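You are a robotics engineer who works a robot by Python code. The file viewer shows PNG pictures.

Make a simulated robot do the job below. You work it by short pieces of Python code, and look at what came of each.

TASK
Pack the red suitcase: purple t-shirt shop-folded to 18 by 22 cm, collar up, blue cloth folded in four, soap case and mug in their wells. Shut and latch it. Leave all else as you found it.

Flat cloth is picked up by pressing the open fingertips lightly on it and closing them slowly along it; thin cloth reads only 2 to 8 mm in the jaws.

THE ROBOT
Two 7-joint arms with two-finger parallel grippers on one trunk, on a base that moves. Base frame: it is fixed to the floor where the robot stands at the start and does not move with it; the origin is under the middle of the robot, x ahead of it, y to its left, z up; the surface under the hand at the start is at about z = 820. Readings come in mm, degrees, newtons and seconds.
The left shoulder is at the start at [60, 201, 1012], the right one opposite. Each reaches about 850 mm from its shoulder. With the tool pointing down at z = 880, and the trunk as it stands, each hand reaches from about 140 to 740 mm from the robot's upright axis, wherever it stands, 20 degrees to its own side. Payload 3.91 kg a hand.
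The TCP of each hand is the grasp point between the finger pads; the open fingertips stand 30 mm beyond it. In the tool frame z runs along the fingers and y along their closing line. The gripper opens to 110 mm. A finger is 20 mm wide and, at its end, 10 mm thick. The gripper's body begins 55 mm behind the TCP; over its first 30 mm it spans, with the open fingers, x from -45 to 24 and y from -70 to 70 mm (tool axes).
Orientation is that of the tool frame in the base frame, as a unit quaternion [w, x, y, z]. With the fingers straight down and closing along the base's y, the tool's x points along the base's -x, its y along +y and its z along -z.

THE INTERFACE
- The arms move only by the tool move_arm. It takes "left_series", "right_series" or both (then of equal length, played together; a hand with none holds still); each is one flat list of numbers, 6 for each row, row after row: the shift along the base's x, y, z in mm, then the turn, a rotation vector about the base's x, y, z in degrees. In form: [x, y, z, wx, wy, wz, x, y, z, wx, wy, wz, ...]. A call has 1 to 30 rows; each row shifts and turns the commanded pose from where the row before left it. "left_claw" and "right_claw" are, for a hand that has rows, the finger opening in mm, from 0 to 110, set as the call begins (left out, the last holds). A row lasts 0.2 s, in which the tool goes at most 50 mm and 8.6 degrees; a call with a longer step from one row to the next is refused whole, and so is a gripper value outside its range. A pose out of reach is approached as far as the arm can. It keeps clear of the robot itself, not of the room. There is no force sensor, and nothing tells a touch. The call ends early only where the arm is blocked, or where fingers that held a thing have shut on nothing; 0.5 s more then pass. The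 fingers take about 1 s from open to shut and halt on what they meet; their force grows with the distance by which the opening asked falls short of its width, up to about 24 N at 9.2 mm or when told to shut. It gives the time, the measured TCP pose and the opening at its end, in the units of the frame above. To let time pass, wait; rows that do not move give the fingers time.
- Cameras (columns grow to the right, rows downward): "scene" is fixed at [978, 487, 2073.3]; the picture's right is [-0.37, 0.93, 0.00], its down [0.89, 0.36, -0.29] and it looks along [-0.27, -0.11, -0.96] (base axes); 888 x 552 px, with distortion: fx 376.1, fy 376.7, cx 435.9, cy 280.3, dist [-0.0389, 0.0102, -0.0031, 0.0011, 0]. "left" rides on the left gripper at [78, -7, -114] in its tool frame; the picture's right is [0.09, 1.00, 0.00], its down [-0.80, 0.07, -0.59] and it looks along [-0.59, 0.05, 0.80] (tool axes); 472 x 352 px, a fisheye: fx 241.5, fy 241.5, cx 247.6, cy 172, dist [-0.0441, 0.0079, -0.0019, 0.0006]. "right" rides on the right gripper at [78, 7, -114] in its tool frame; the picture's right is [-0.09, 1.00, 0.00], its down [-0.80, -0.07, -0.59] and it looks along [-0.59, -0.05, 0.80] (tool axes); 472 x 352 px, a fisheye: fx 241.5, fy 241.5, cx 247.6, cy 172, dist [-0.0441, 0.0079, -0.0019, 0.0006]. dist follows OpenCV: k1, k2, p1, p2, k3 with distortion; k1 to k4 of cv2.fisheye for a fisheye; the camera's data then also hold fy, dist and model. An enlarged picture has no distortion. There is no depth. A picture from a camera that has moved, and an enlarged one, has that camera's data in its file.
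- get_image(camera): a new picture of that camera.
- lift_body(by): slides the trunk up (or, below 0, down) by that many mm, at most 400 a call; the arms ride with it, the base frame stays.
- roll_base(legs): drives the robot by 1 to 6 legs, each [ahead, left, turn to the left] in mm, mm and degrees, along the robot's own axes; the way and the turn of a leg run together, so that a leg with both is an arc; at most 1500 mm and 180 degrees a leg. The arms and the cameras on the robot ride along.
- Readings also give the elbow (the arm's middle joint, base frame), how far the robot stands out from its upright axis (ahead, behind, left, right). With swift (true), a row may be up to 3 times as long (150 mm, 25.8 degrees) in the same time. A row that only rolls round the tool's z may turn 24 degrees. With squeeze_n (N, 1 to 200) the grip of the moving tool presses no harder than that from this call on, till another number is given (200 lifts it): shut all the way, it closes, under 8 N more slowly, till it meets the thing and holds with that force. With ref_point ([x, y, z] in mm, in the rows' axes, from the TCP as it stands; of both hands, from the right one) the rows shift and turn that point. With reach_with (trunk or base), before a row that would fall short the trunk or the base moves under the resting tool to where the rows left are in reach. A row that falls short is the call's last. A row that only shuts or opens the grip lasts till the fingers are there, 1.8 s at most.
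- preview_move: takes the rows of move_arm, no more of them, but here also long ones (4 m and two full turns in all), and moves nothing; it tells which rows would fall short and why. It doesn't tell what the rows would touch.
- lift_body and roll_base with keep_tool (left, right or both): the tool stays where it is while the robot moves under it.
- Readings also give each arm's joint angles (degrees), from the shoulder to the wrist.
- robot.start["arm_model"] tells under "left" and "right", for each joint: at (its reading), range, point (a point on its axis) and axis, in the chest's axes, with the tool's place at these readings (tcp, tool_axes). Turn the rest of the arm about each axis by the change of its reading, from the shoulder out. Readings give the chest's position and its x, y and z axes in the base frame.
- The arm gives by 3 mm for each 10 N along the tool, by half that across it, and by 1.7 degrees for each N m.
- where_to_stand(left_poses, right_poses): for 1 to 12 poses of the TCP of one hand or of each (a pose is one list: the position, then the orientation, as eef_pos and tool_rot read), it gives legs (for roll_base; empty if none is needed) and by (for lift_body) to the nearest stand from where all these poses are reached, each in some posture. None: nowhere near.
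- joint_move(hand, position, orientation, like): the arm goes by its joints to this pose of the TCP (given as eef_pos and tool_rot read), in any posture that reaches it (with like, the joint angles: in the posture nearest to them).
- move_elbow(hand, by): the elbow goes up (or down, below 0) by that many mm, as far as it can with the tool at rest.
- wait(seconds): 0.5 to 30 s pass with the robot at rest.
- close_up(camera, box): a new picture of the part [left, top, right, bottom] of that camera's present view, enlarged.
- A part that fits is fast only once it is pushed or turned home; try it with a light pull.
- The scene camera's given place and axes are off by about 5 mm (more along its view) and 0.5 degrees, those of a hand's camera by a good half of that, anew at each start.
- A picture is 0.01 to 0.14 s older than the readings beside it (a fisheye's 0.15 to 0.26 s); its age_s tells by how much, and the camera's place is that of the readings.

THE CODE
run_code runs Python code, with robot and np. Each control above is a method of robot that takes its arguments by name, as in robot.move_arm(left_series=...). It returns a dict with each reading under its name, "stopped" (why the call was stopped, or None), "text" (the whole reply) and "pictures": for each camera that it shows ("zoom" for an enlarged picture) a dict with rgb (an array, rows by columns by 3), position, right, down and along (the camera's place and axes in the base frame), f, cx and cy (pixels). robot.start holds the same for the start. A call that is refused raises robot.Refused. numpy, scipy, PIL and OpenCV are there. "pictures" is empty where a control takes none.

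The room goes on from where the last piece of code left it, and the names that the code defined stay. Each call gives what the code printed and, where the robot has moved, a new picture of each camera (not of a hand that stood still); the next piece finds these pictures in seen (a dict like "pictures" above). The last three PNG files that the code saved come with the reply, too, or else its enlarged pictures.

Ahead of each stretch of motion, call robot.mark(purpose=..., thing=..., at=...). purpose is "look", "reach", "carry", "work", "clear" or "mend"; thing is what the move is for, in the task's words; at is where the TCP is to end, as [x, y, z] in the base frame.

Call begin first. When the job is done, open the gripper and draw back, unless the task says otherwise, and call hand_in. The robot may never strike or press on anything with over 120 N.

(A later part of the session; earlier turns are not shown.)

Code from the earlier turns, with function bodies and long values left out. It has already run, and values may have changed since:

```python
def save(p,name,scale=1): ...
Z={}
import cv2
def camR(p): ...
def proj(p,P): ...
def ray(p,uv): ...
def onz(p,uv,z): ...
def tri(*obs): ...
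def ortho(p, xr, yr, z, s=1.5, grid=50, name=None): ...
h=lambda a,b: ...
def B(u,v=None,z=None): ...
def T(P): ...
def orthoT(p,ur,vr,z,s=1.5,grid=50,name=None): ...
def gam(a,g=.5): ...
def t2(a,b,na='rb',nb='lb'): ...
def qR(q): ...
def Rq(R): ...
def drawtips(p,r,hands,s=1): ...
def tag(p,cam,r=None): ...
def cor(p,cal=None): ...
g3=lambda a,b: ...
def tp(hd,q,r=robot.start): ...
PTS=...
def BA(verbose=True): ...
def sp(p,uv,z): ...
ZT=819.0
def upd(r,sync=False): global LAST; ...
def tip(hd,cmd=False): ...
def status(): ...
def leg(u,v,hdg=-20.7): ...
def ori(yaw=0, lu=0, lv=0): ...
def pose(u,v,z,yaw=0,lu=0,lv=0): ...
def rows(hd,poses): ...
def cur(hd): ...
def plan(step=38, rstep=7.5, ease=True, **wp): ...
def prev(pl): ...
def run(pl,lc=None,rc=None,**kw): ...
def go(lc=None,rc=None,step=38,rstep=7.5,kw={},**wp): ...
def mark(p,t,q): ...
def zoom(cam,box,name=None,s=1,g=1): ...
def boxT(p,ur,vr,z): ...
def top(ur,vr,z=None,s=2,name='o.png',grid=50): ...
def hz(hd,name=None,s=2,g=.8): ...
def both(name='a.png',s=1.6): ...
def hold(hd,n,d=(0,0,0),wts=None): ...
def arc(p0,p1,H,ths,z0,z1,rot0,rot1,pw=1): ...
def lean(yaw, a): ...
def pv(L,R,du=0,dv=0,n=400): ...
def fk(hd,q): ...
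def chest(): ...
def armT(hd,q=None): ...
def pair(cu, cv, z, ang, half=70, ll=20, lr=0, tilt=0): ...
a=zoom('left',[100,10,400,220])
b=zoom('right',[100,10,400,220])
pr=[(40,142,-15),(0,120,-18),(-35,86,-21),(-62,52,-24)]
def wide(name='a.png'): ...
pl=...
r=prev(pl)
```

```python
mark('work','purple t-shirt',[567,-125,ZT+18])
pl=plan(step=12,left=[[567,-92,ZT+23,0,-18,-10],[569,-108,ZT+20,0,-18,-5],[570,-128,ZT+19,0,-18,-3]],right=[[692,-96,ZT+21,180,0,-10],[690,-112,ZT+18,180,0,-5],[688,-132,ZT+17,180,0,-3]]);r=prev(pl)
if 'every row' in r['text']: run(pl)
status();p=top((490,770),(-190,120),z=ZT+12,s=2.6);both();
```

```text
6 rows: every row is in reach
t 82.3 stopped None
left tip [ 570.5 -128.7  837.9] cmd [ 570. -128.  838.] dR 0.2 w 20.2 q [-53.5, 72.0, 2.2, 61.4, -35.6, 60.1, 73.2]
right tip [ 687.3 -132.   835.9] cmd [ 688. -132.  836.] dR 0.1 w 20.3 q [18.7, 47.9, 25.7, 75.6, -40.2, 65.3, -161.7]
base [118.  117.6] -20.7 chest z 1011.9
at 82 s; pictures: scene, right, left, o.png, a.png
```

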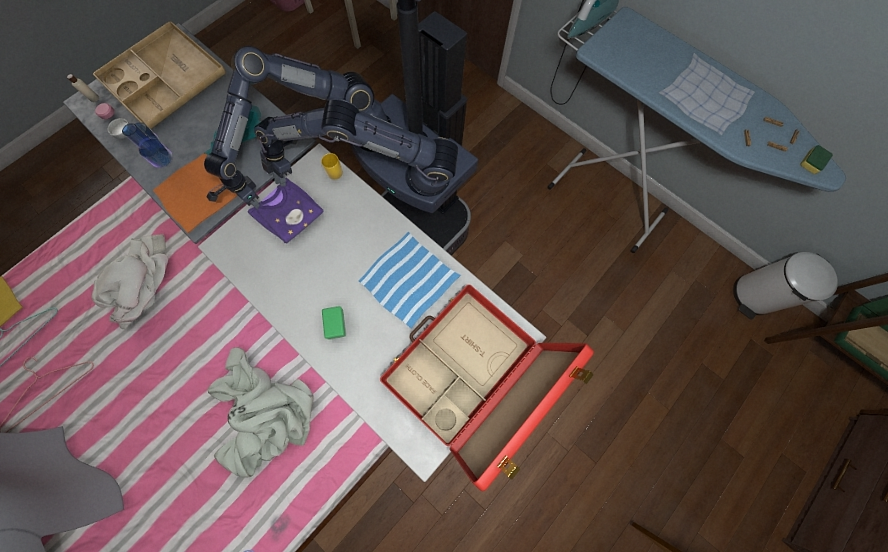

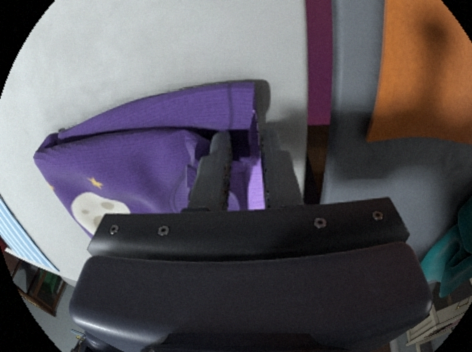

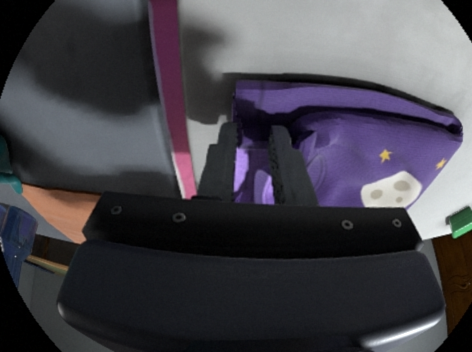

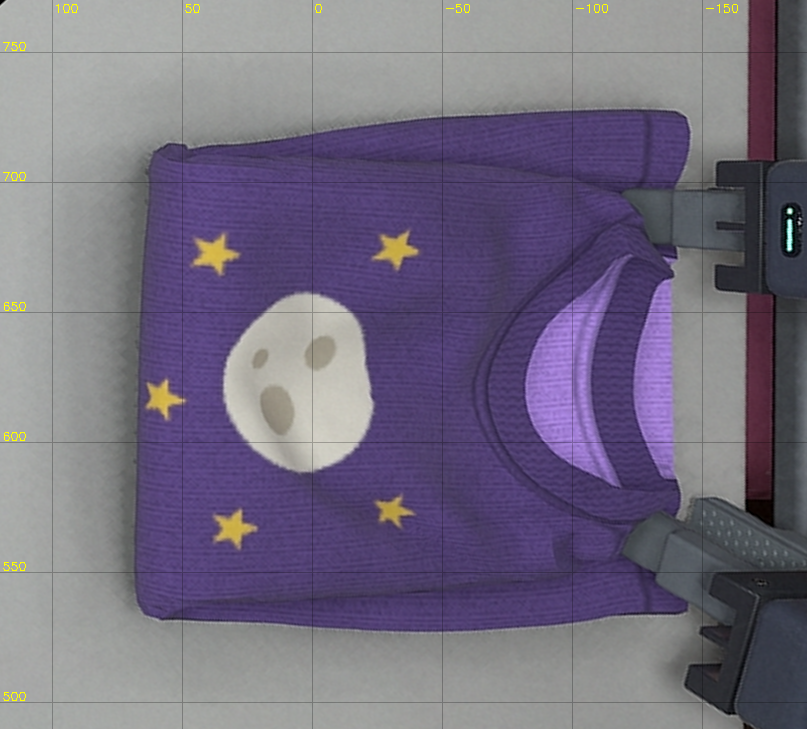

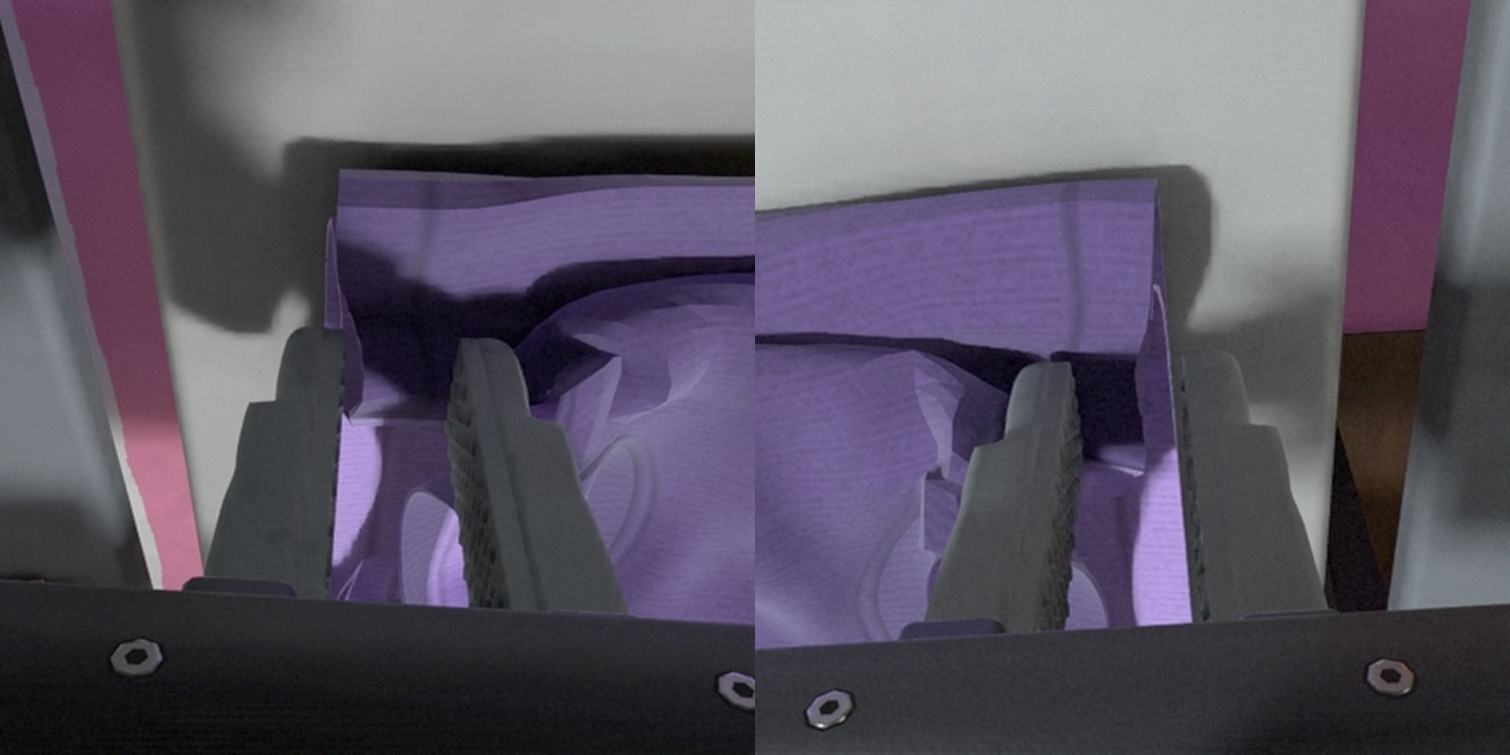

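```python
def byO(u,vO,zlow,w,tau,yaw,lu):
    # outer (-v) finger: inner face at vO, lowest point at zlow
    t=np.radians(tau);return [u,vO+w/2*np.cos(t),zlow+7*np.sin(t)+w/2*np.sin(t)+10*abs(np.sin(np.radians(lu))),yaw,lu,-tau]
mark('work','purple t-shirt',[566,-110,ZT+10])
go(step=12,left=[[566,-132,ZT+32,0,-18,-8]],right=[[694,-135,ZT+30,180,0,-8]])
L=[byO(553,-137,ZT+22,52,16,0,-18),byO(550,-133,ZT+7,52,16,0,-18),byO(557,-133,ZT+6,52,16,0,-18),byO(566,-133,ZT+6,52,16,0,-18)]
R=[byO(706,-137,ZT+22,52,16,180,0),byO(709,-133,ZT+7,52,16,180,0),byO(701,-133,ZT+6,52,16,180,0),byO(691,-133,ZT+6,52,16,180,0)]
pl=plan(step=9,left=L,right=R);r=prev(pl)
if 'every row' in r['text']: run(pl,52,52)
status();p=top((490,770),(-190,120),z=ZT+8,s=2.6);both();
```

```text
8 rows: every row is in reach
t 85.2 stopped None
left tip [ 566.5 -108.5  836.9] cmd [ 566.  -108.   837.2] dR 0.1 w 52.1 q [-55.8, 77.5, 1.0, 52.8, -37.1, 74.9, 71.2]
right tip [ 689.8 -107.5  834.3] cmd [ 691.  -108.   834.1] dR 0.2 w 52.3 q [24.8, 50.1, 31.7, 73.9, -31.5, 64.1, -168.4]
base [118.  117.6] -20.7 chest z 1011.6
at 85 s; pictures: scene, right, left, o.png, a.png
```

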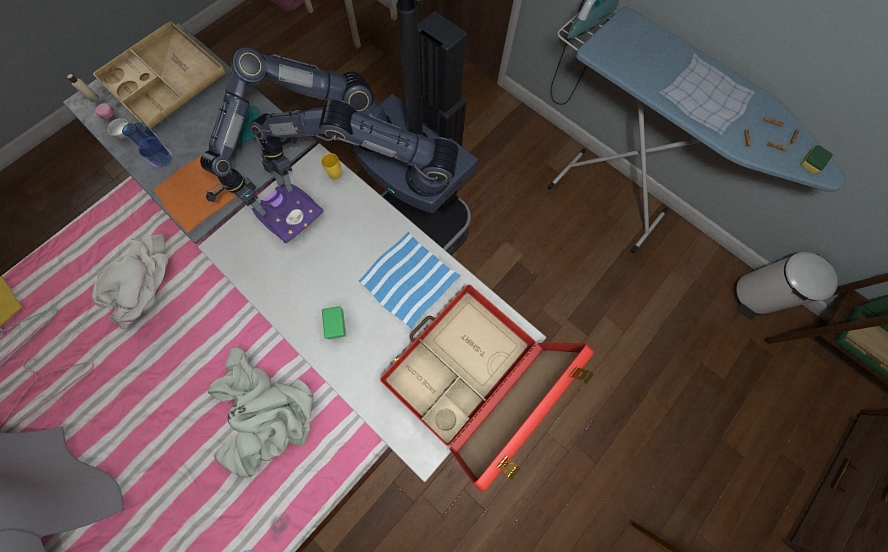

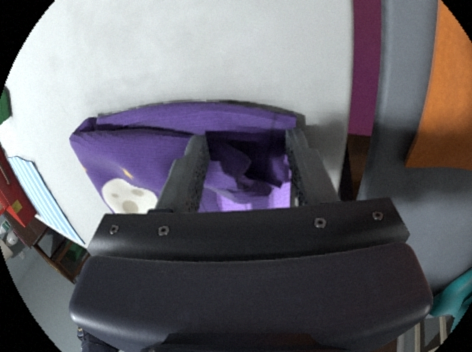

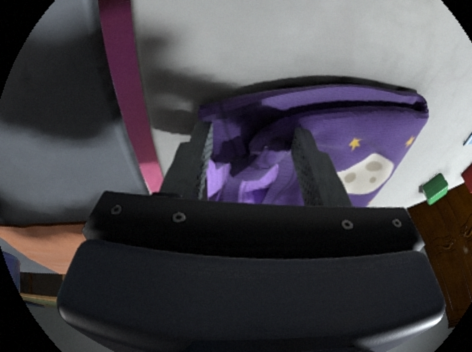

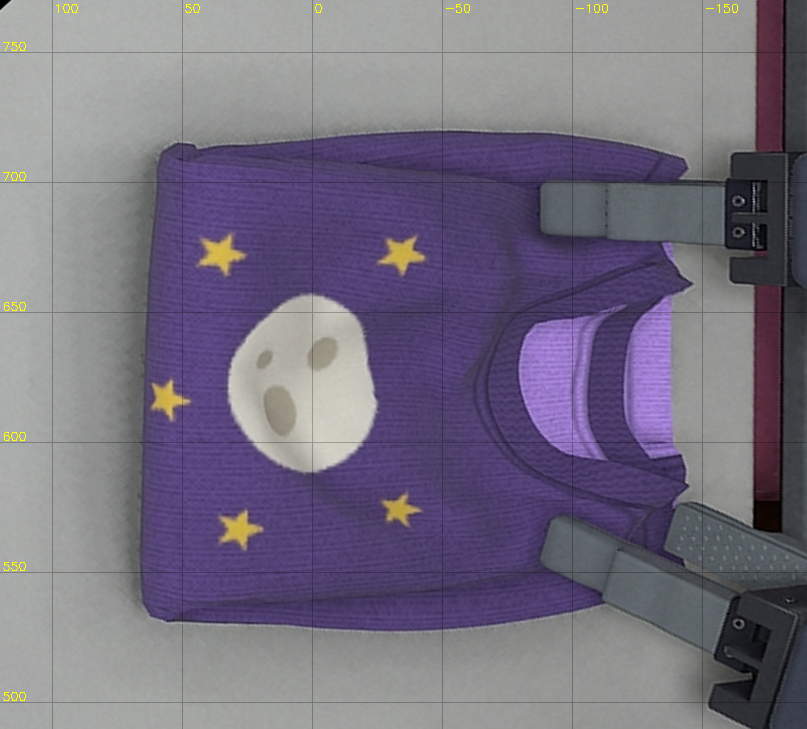

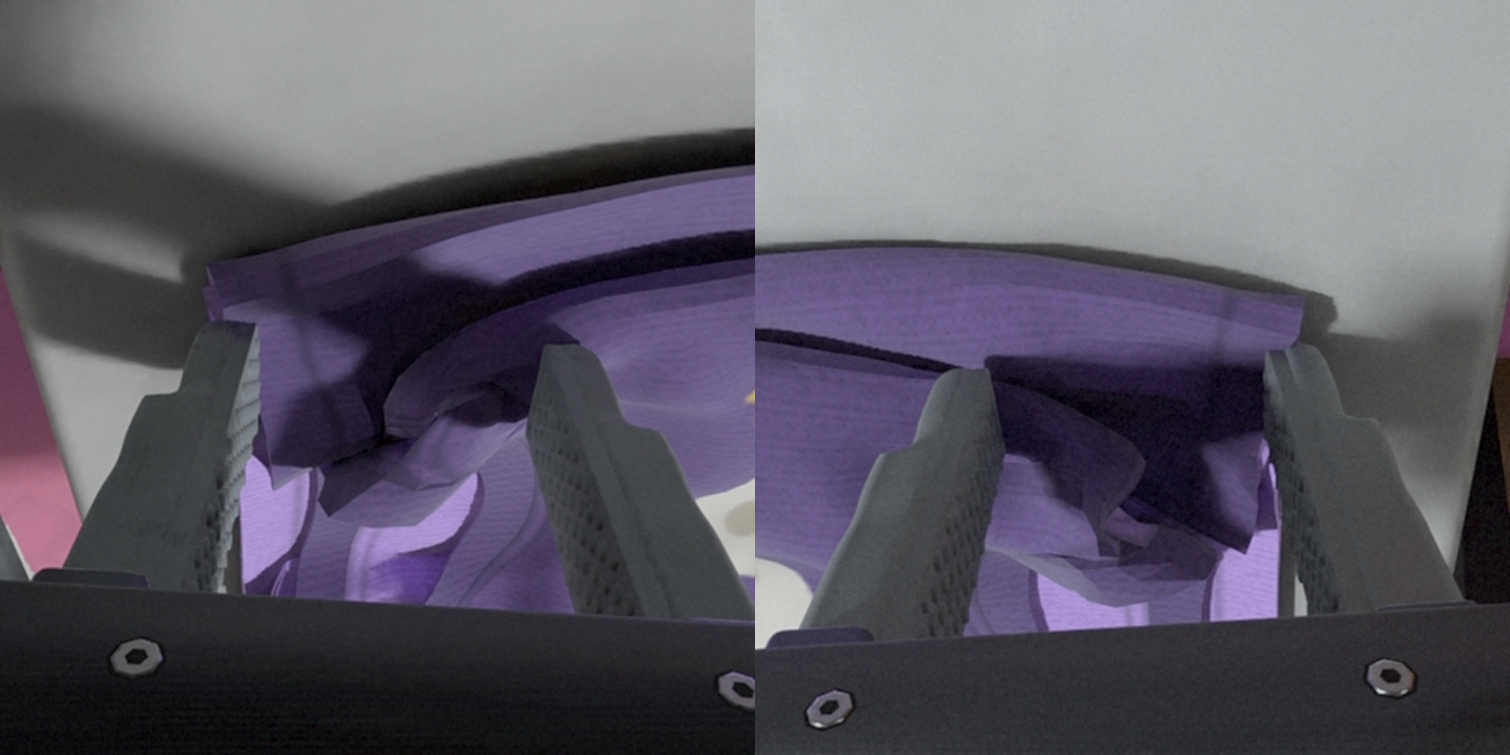

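```python
def byI(u,vI,zlow,w,tau,yaw,lu): return byO(u,vI-w*np.cos(np.radians(tau)),zlow,w,tau,yaw,lu)
go(step=9,rstep=4,left=[byO(564,-133,ZT+3.5,52,6.5,0,-17)],right=[byO(692,-133,ZT+3.5,52,6.5,180,0)]);status()
def step2(w,tau,cl,vI=-82,z=ZT+3.5):
    pl=plan(step=4,rstep=3,ease=False,left=[byI(564,vI,z,w,tau,0,-17)],right=[byI(692,vI,z,w,tau,180,0)]);run(pl,cl,cl)
step2(39,8,39);step2(26,11,26)
status();p=top((490,770),(-190,120),z=ZT+8,s=2.6);both();
```

```text
t 86.4 stopped None
left tip [ 563.9 -107.7  830.3] cmd [ 564.  -107.2  829.2] dR 0.2 w 52.0 q [-53.0, 71.4, 2.5, 64.1, -36.8, 61.6, 73.8]
right tip [ 691.1 -107.1  828.1] cmd [ 692.  -107.2  826.2] dR 0.1 w 52.1 q [18.2, 49.9, 26.6, 74.9, -38.1, 63.9, -161.4]
base [118.  117.6] -20.7 chest z 1011.7
t 88.4 stopped None
left tip [563.7 -95.9 830.3] cmd [564.  -94.8 829.2] dR 0.1 w 25.9 q [-53.6, 72.5, 1.6, 62.3, -36.8, 66.3, 72.9]
right tip [692.  -95.2 827.8] cmd [692.  -94.8 826.3] dR 0.2 w 26.0 q [20.2, 50.6, 28.8, 74.7, -35.2, 63.1, -163.3]
base [118.  117.6] -20.7 chest z 1011.7
at 88 s; pictures: scene, right, left, o.png, a.png
```

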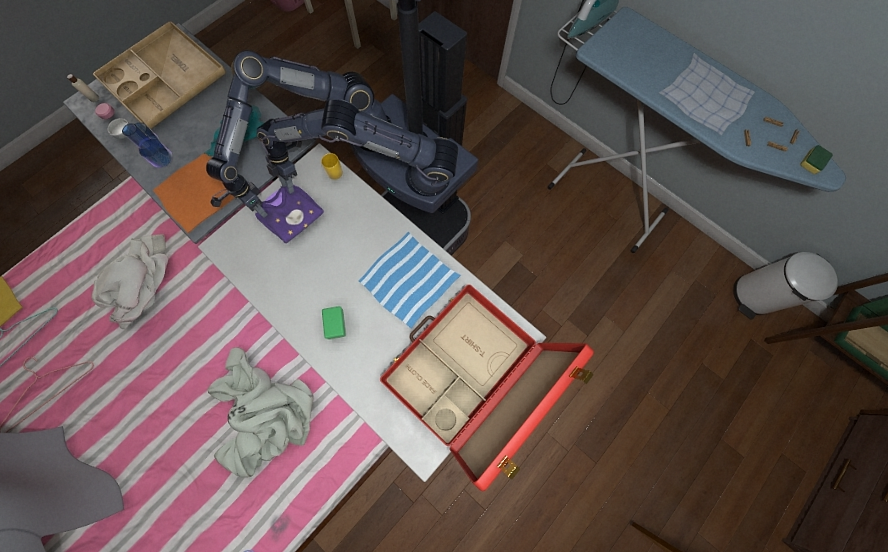

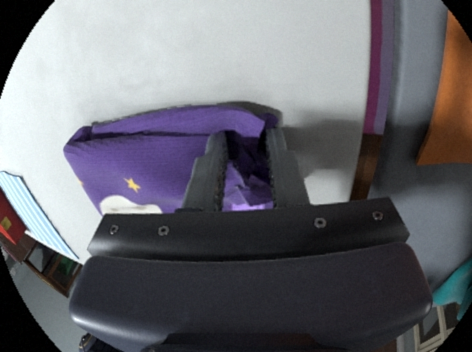

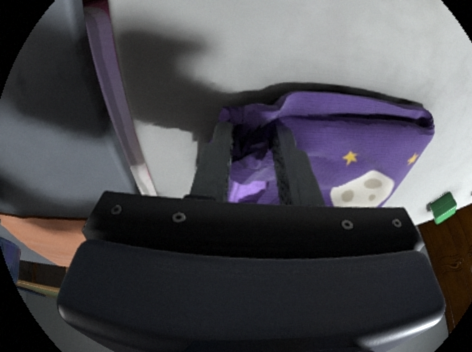

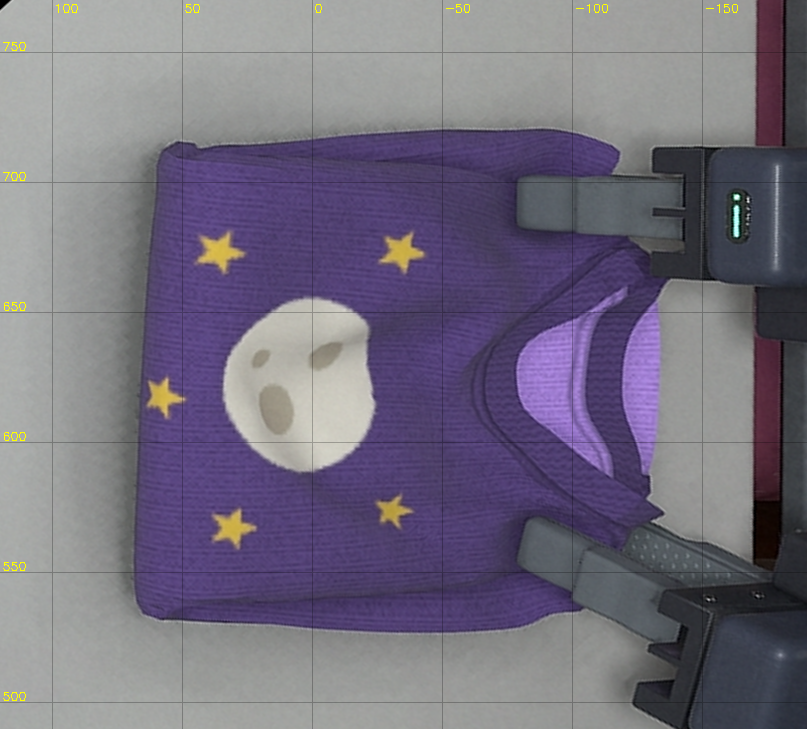

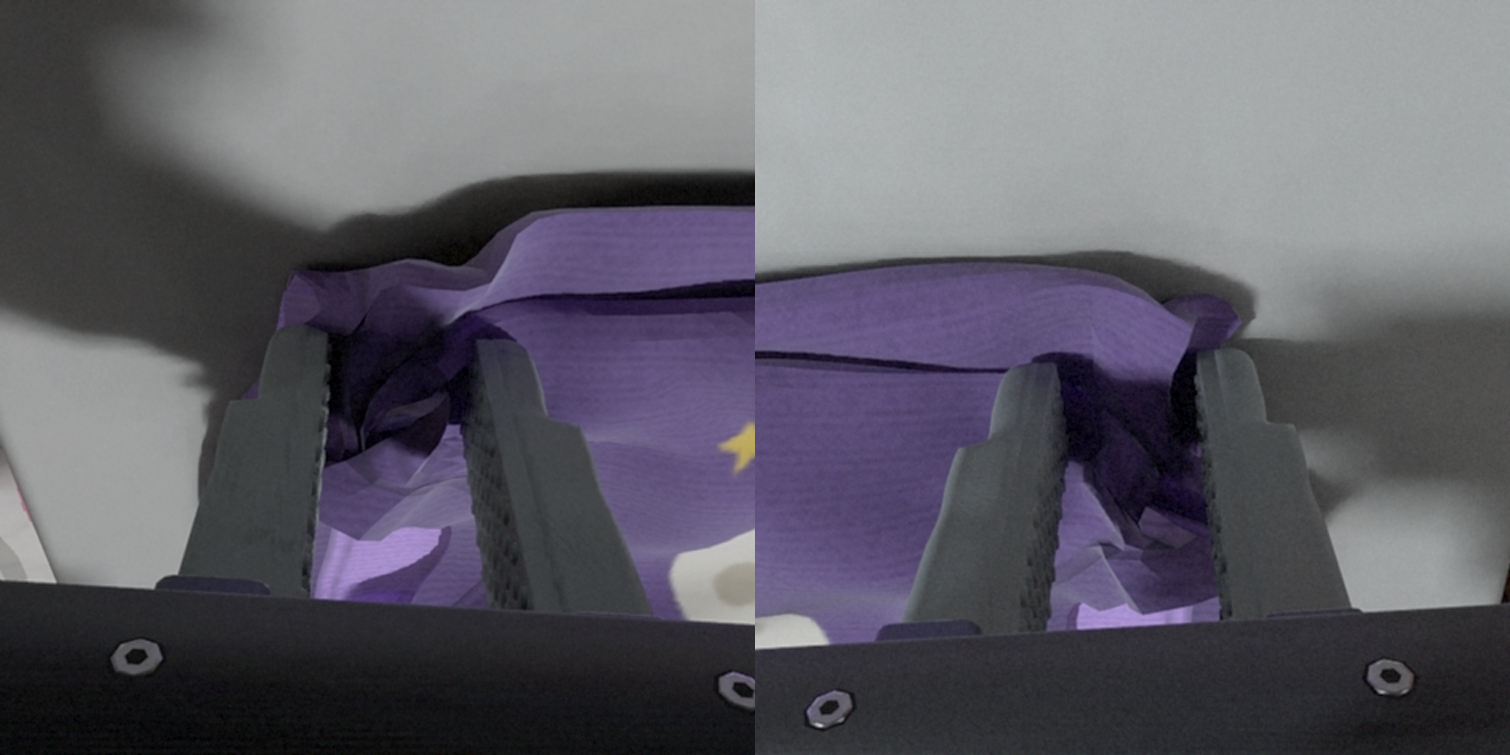

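```python
step2(14,13,14)
run(dict(left=hold('left',3,(0,2,0)),right=hold('right',3,(0,2,0))),0,0);status()
mark('carry','purple t-shirt',[521,870,ZT+25])
go(step=22,left=[[562,-84,ZT+30,0,-17,-10],[561,-66,ZT+66,0,-17,-6]],right=[[694,-84,ZT+27,180,0,-10],[695,-66,ZT+63,180,0,-6]])
status();p=top((490,770),(-190,120),z=ZT+8,s=2.6);wide();
```

```text
t 94.8 stopped None
left tip [564.  -88.3 830.1] cmd [564.  -86.8 828.6] dR 0.2 w 8.4 q [-54.0, 72.8, 0.9, 62.3, -37.0, 67.7, 73.0]
right tip [692.  -87.5 828.2] cmd [692.  -86.8 825.6] dR 0.3 w 7.3 q [20.7, 50.9, 29.8, 74.7, -34.2, 62.6, -163.9]
base [118.  117.6] -20.7 chest z 1011.7
t 96.0 stopped None
left tip [561.7 -65.9 885.4] cmd [561. -66. 885.] dR 0.2 w 7.7 q [-51.8, 60.4, 2.3, 73.0, -35.9, 62.6, 71.7]
right tip [694.1 -65.6 882.5] cmd [695. -66. 882.] dR 0.1 w 7.0 q [12.0, 47.2, 28.0, 72.4, -36.5, 70.4, -157.4]
base [118.  117.7] -20.7 chest z 1011.7
at 96 s; pictures: scene, right, left, o.png, a.png
```

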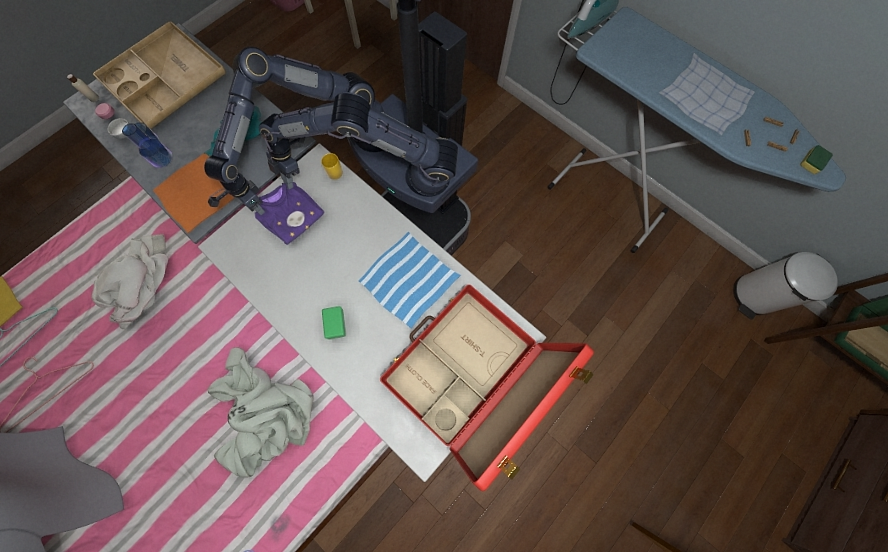

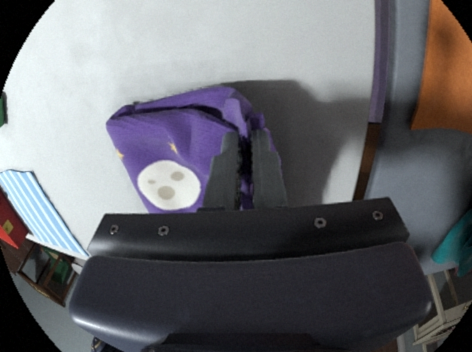

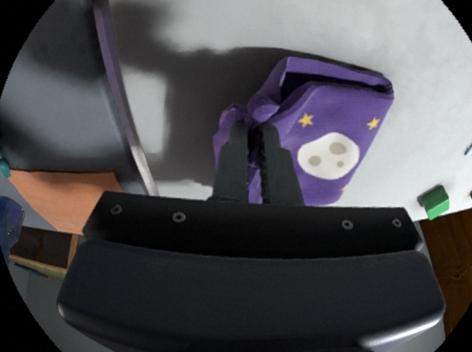

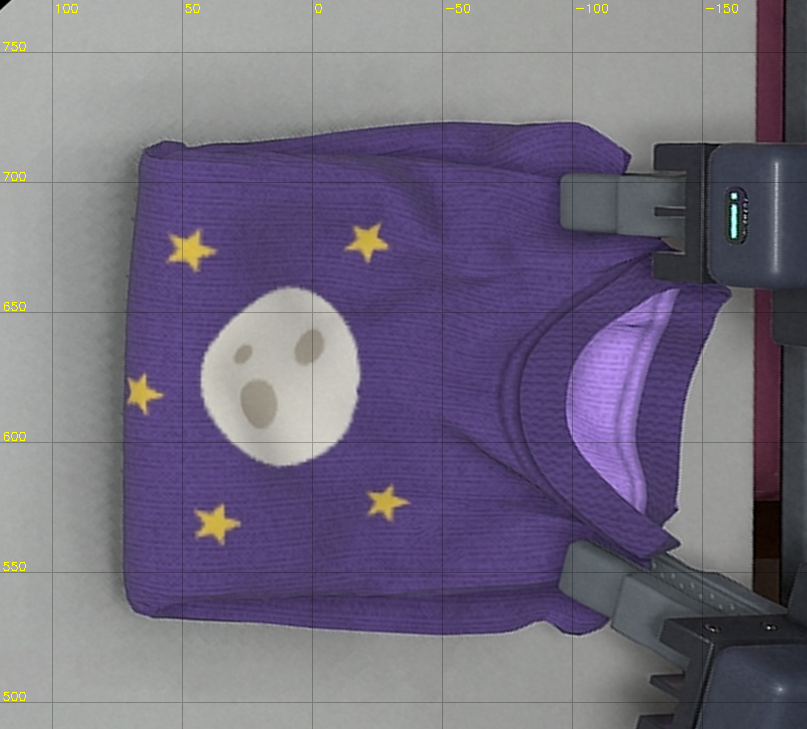

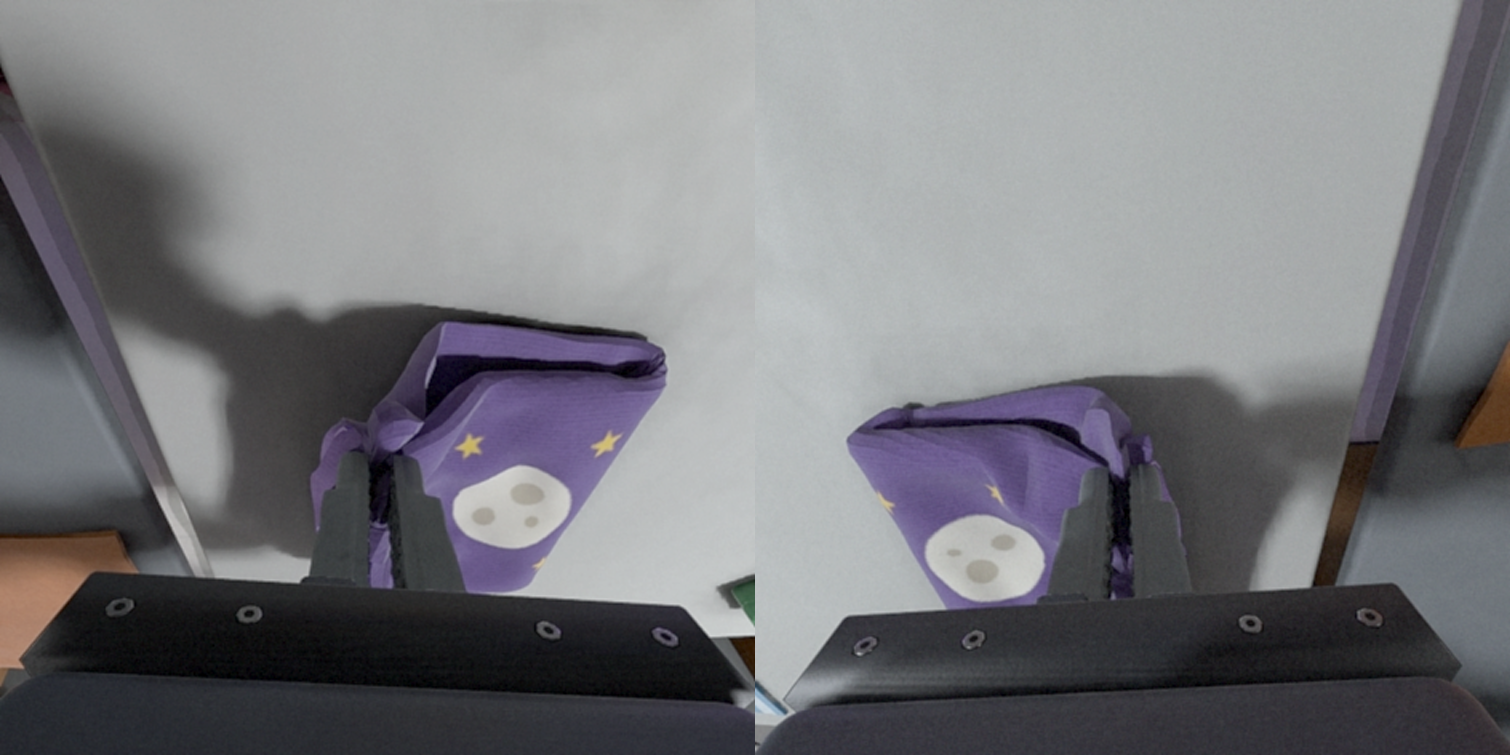

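```python
Z['c2']=zoom('scene',[375,280,550,450],'b.png')
print('print corner',tri((cor(Z['l1']),h(931,541)),(cor(Z['case']),(513,169))))
X,e=tri((cor(Z['l1']),h(931,541)),(cor(Z['case']),(513,169)));print(T(X),e)
X,e=tri((cor(Z['l1']),h(773,769)),(cor(Z['case']),(436,300)));print('divider top',T(X),e)
X,e=tri((cor(Z['l1']),h(828,455)),(cor(Z['case']),(395,22)));print('rim corner',T(X),e)
X,e=tri((cor(Z['l1']),h(690,803)),(cor(Z['case']),(397,343)));print('mug plate corner',T(X),e)
X,e=tri((cor(Z['l1']),h(668,884)),(cor(Z['case']),(349,410)));print('far hinge corner',T(X),e)
print('bottom corner',sp(Z['l1'],h(695,463),ZT),'stud',sp(Z['l1'],h(676,585),ZT+60))
a=orthoT(cor(Z['c2']),(360,860),(590,990),ZT+6,1.8,20);b=orthoT(cor(Z['c2']),(360,860),(590,990),ZT+80,1.8,20);save(np.hstack([a,b]),'o.png')
```

```text
print corner (array([724.7, 686.8, 821.5]), [1.8, 1.8])
[435.1 898.6 821.5] [1.8, 1.8]
divider top [642.1 926.7 867.2] [2.7, 2.7]
rim corner [405.2 648.4 895.1] [2.0, 2.0]
mug plate corner [714.  926.  846.7] [3.2, 3.2]
far hinge corner [810.8 928.1 897.5] [3.9, 3.9]
bottom corner [401.9 658.7 819. ] stud [476.6 644.  879. ]
at 96 s; pictures: b.png, o.png
```

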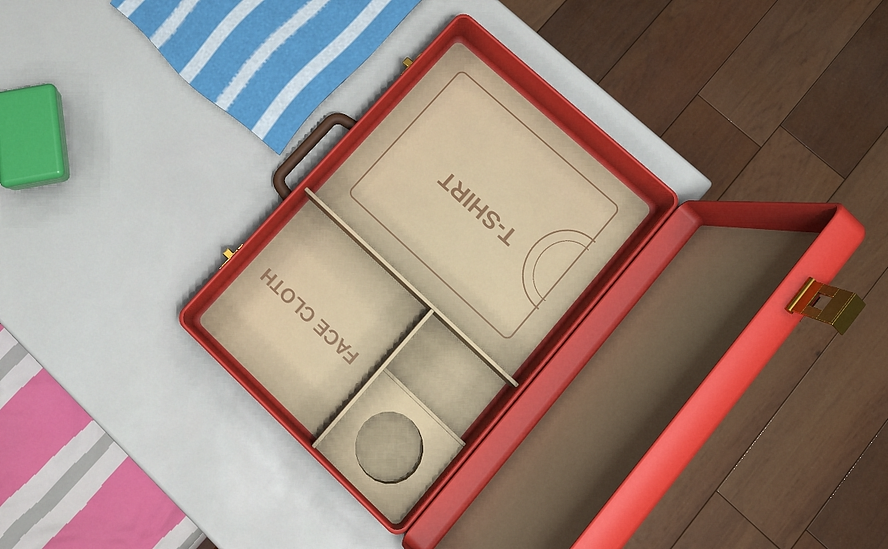

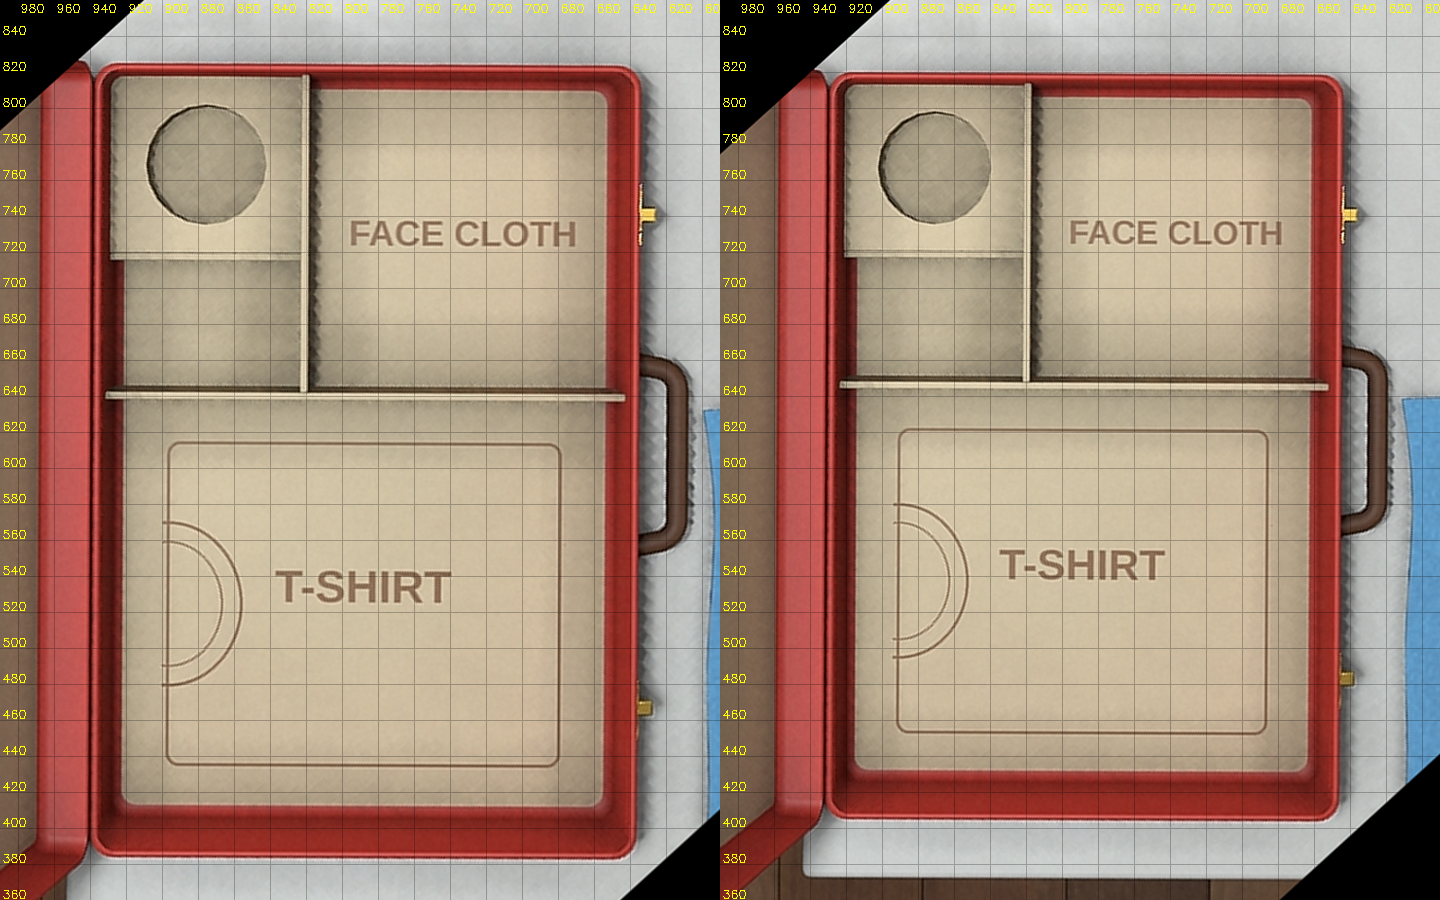

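```python
ch=[pair(628,-25,ZT+120,0,67,17,0,-3),pair(626,35,ZT+168,0,67,17,0,0),pair(620,75,ZT+225,-6,67,17),pair(600,100,ZT+272,-45,67,14,4),pair(575,120,ZT+280,-90,67,10,10),pair(548,150,ZT+280,-135,67,4,14),pair(530,180,ZT+280,-180,67,0,17)]
pl=plan(step=34,left=[c[0] for c in ch],right=[c[1] for c in ch]);r=prev(pl)
if 'every row' in r['text']: run(pl)
status();wide();zoom('scene',[270,140,420,260],'b.png');
```

```text
32 rows: every row is in reach
t 104.4 stopped None
left tip [ 597.2  179.5 1099.1] cmd [ 597.  180. 1099.] dR 0.4 w 7.2 q [-10.5, 33.9, 34.3, 65.9, -33.4, 98.8, -138.7]
right tip [ 462.1  180.3 1098.5] cmd [ 463.  180. 1099.] dR 0.2 w 5.9 q [-49.9, 21.9, 12.3, 89.7, -29.6, 80.1, 66.7]
base [118.  117.6] -20.7 chest z 1012.4
at 105 s; pictures: scene, right, left, a.png, b.png
```

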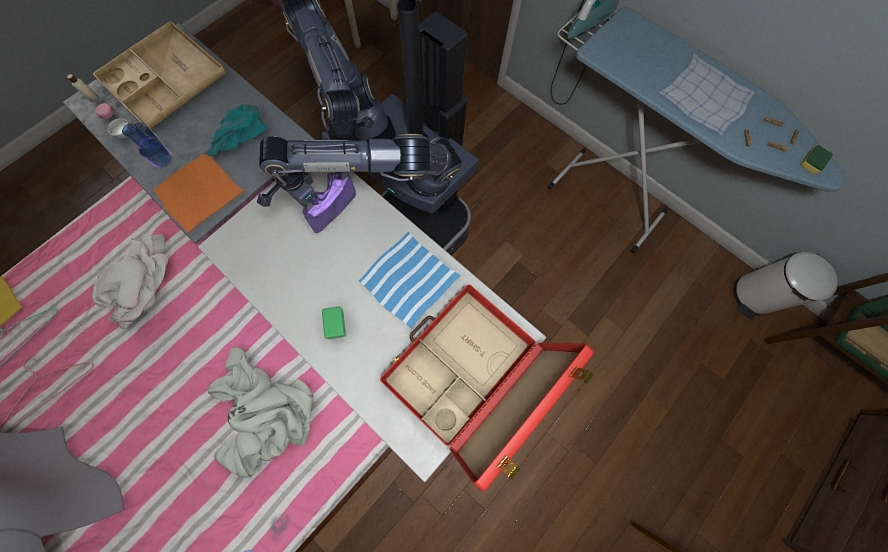

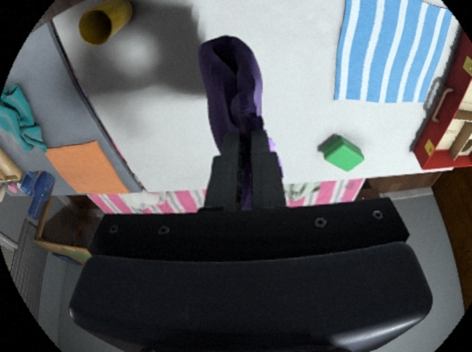

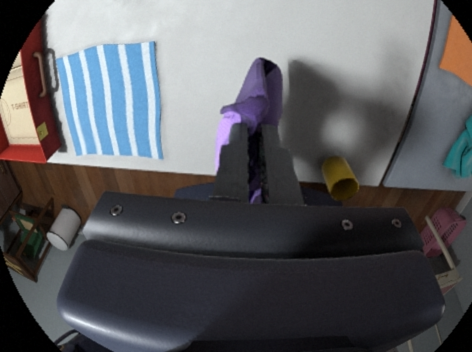

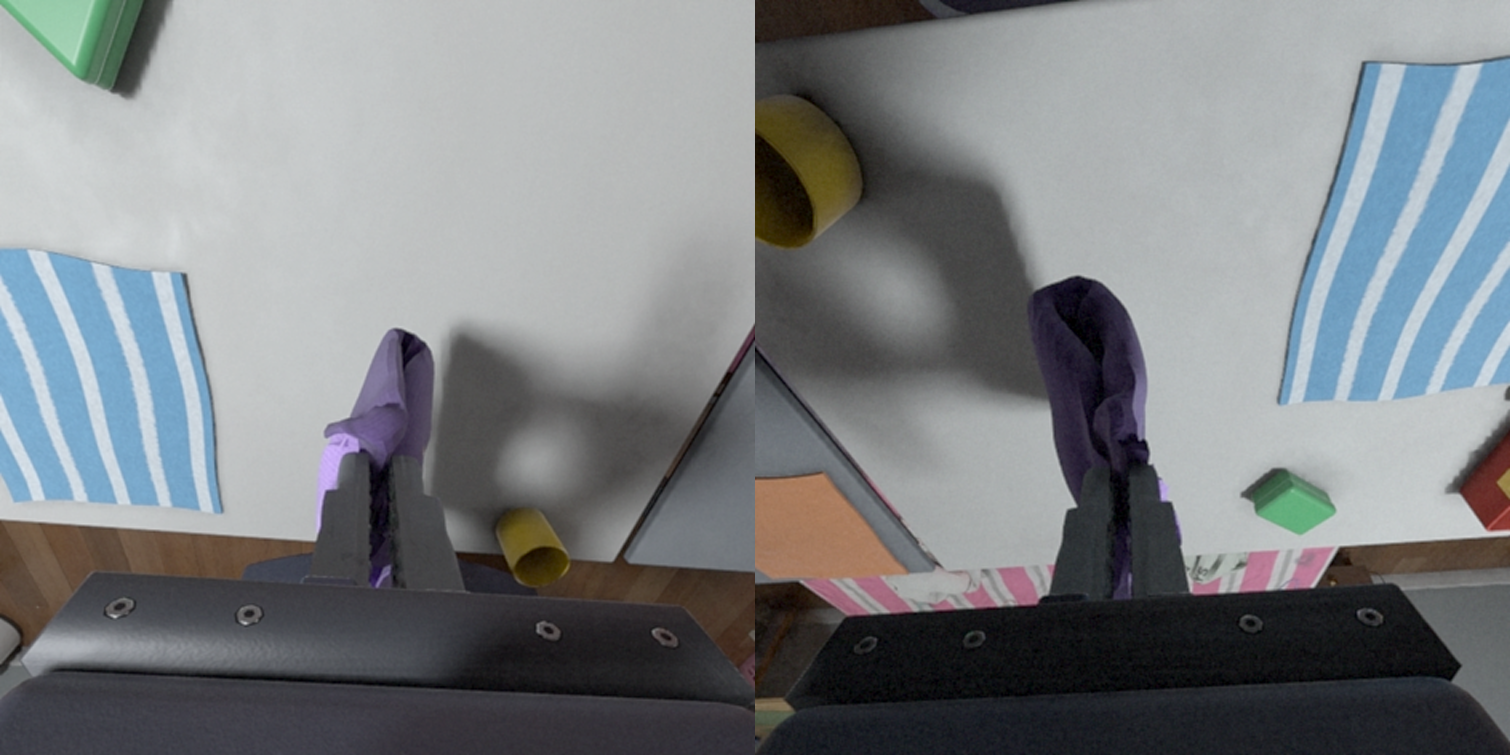

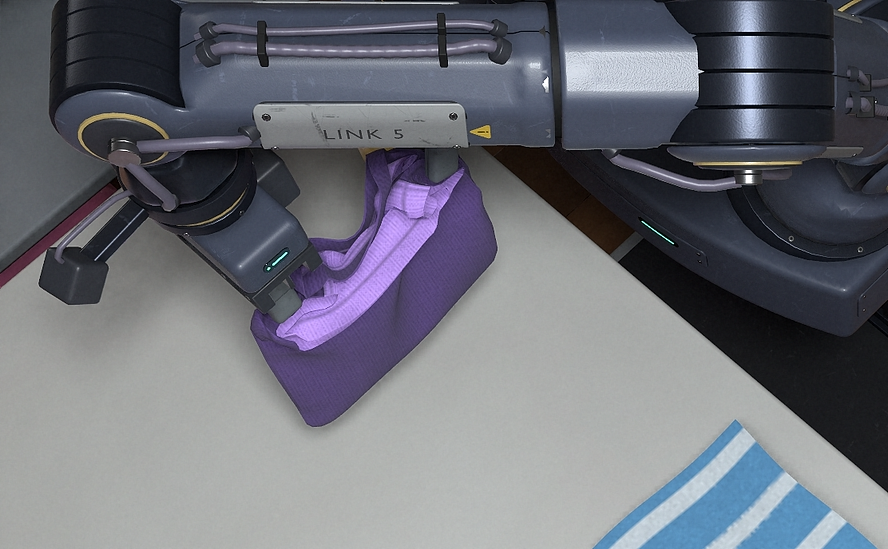

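```python
r=upd(robot.roll_base(legs=[leg(108,640)]),True);status()
a,b=wide();Z['w1']=zoom('scene',[375,240,560,450],'b.png')
```

```text
t 108.0 stopped None
left tip [ 589.9  707.6 1099.1] cmd [ 589.9  707.6 1099.1] dR 0.0 w 7.2 q [-10.5, 33.9, 34.3, 65.9, -33.3, 98.8, -138.7]
right tip [ 455.1  708.5 1098.9] cmd [ 455.1  708.5 1098.9] dR 0.0 w 5.9 q [-49.8, 21.9, 12.3, 89.6, -29.6, 80.1, 66.6]
base [113.1 647.8] -21.0 chest z 1012.4
at 108 s; pictures: scene, right, left, a.png, b.png
```

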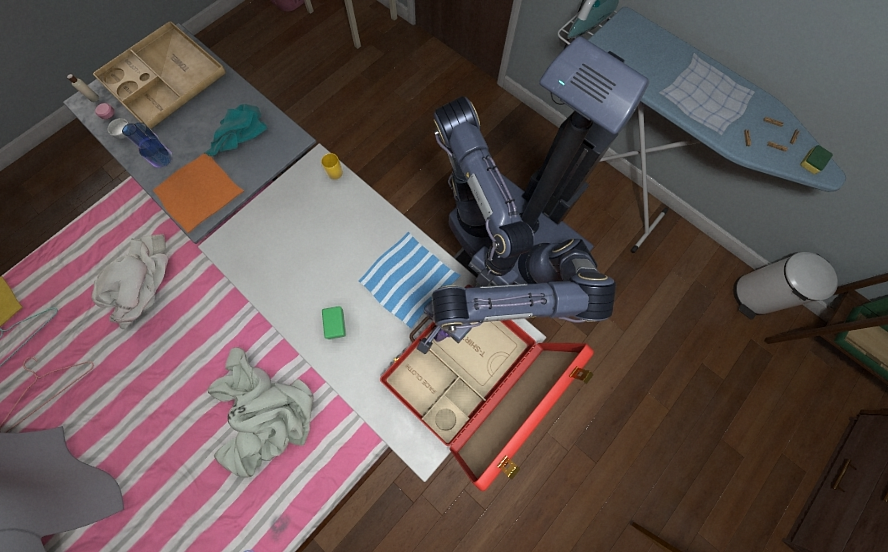

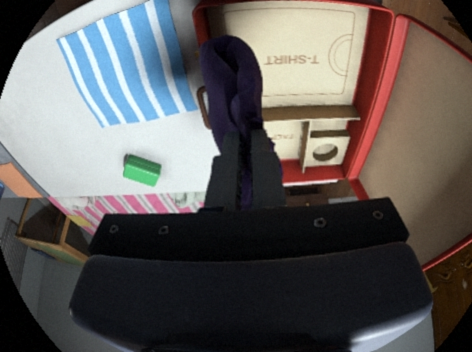

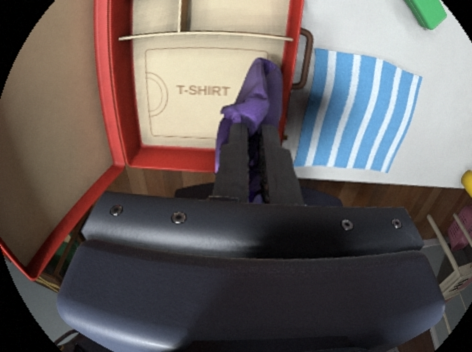

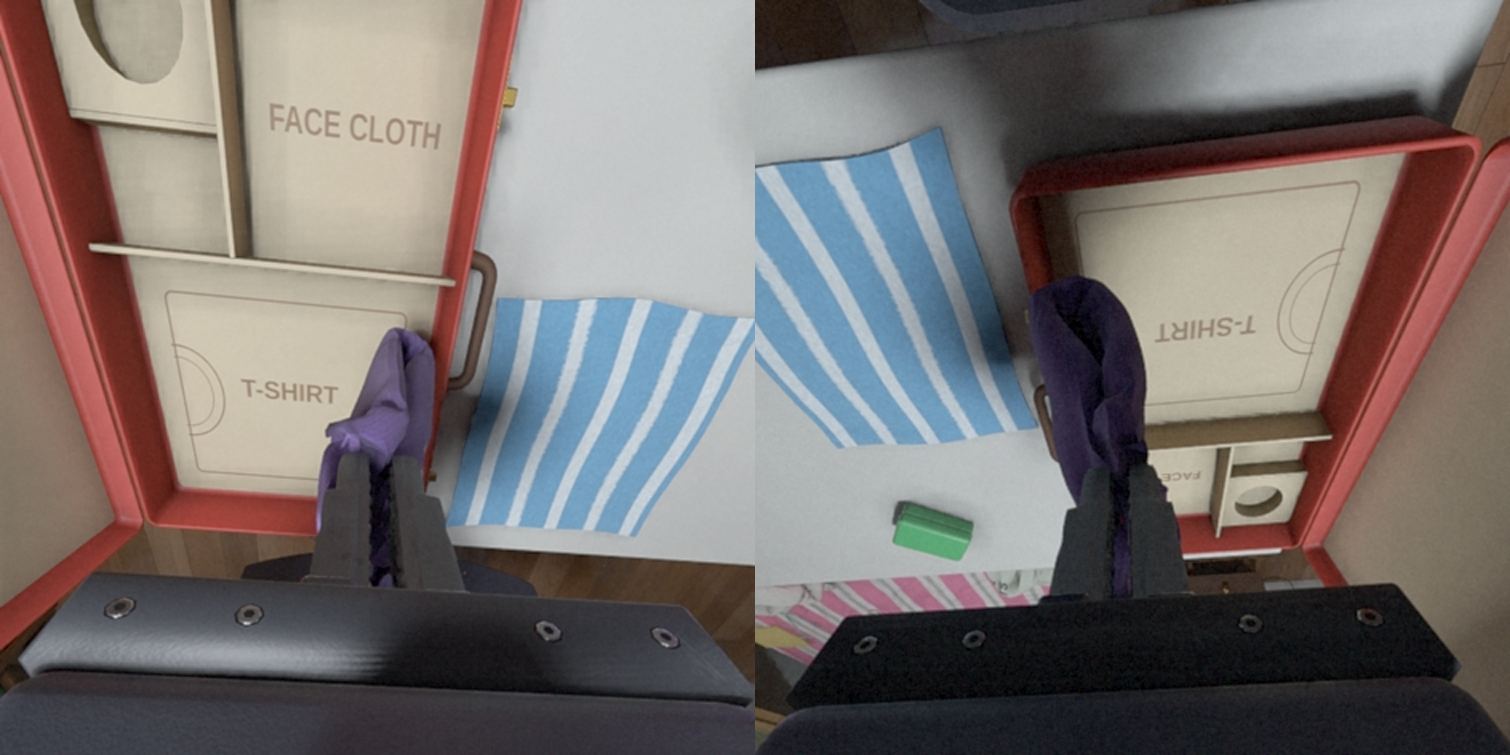

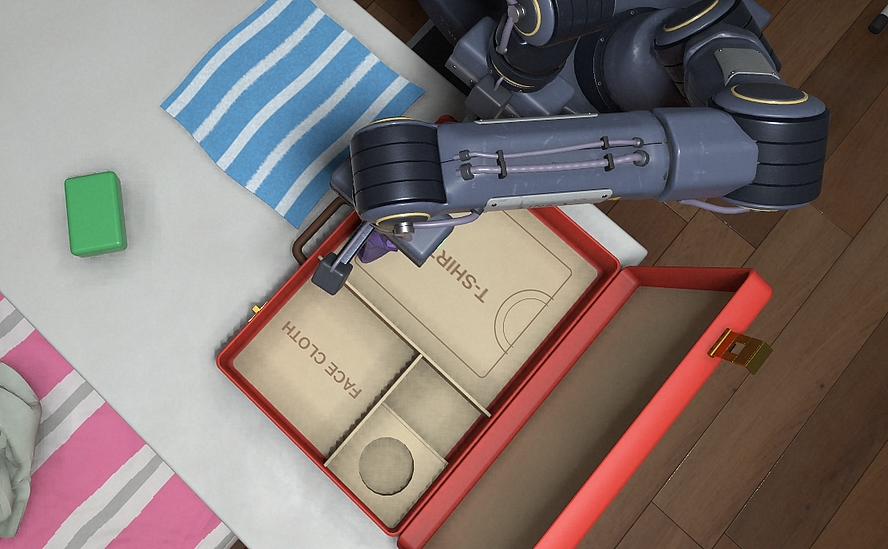

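```python
Z['wa'],Z['wb']=a,b
k=lambda x,y:((x+.5)/1.6-.5,(y+.5)/1.6-.5)
PTS.update({
'divH':([(a,k(90,247)),(b,k(1331-755,436)),(Z['c2'],(517,384)),(Z['l1'],h(773,769))],None,1.2),
'divF':([(a,k(454,283)),(Z['c2'],(306,190))],None,1.2),
'plate':([(a,k(71,116)),(b,k(1305-755,467)),(Z['c2'],(464,444))],None,1.5),
'clA':([(a,k(447,525)),(b,k(940-755,127)),(Z['cloth'],(723,233))],2,1.2),
'clB':([(a,k(499,298)),(b,k(1036-755,427)),(Z['cloth'],(515,457))],2,1.2),
'prA':([(a,k(198,470)),(b,k(1359-755,183)),(Z['c2'],(618,210))],None,1.5),
'prB':([(a,k(166,292)),(b,k(1301-755,389)),(Z['c2'],(509,338))],None,1.5)})
ZT0=[819.3,1.5];BA()
Z['lidL']=zoom('left',[0,120,160,320],'a.png',2,.7);Z['lidR']=zoom('right',[340,0,472,300],'b.png',2,.7)
print(armT('left')[0])
```

```text
{'scene': array([-5.33, -0.37, -5.99,  0.16,  0.47, -0.17]), 'left': array([-4.04, -2.01,  4.79,  0.1 , -0.13,  0.43]), 'right': array([ 1.72,  1.4 , -0.04,  0.08,  0.29, -0.1 ])} zt 819.6191862604642 fg [-0.54  0.96 -0.6 ] cost 24.410903378324797
slN1 [437.9 104.8 825.3] [0.8, 0.7, 0.7]
pit [473.6 119.9 822.5] [0.7, 0.2, 0.6]
cl [380.9 348.2 821.9] [0.5, 0.6, 0.2]
hem [ 475.1 -142.1  823.3] [0.2, 0.2]
col [588.4 307.1 822.1] [0.5, 0.5]
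mug [392.1 -28.  897.6] [0.2, 0.2]
432 [192.3 -11.7 802.8] [0.0, 0.0]
s1 [ 178.8 -160.1  246.7] [0.4, 0.4]
s3 [241.2 -81.7 244. ] [0.6, 0.6]
s4 [157.5 176.6 246.6] [0.2, 0.2]
s6 [ 79.1 239.6 244.6] [0.1, 0.1]
divH [640.5 924.7 868. ] [0.6, 0.7, 0.8, 0.6]
divF [642.2 652.  891.4] [0.9, 0.9]
plate [714.1 925.8 841.3] [2.3, 1.3, 1.4]
clA [377.8 596.  822. ] [1.9, 0.4, 1.5]
clB [629.1 597.2 822.6] [0.5, 1.1, 1.6]
prA [434.8 894.8 825.2] [1.2, 0.9, 1.3]
prB [609.1 895.  823.9] [1.7, 2.2, 0.9]
[[ 171.6  793.2  861.4]
 [ 172.   848.3 1012.6]
 [ 227.7  867.1 1095.2]
 [ 357.9  911.1 1288. ]
 [ 431.9  845.8 1302.9]
 [ 589.3  707.1 1334.5]
 [ 589.   707.1 1264.5]]
at 108 s; pictures: a.png, b.png
```

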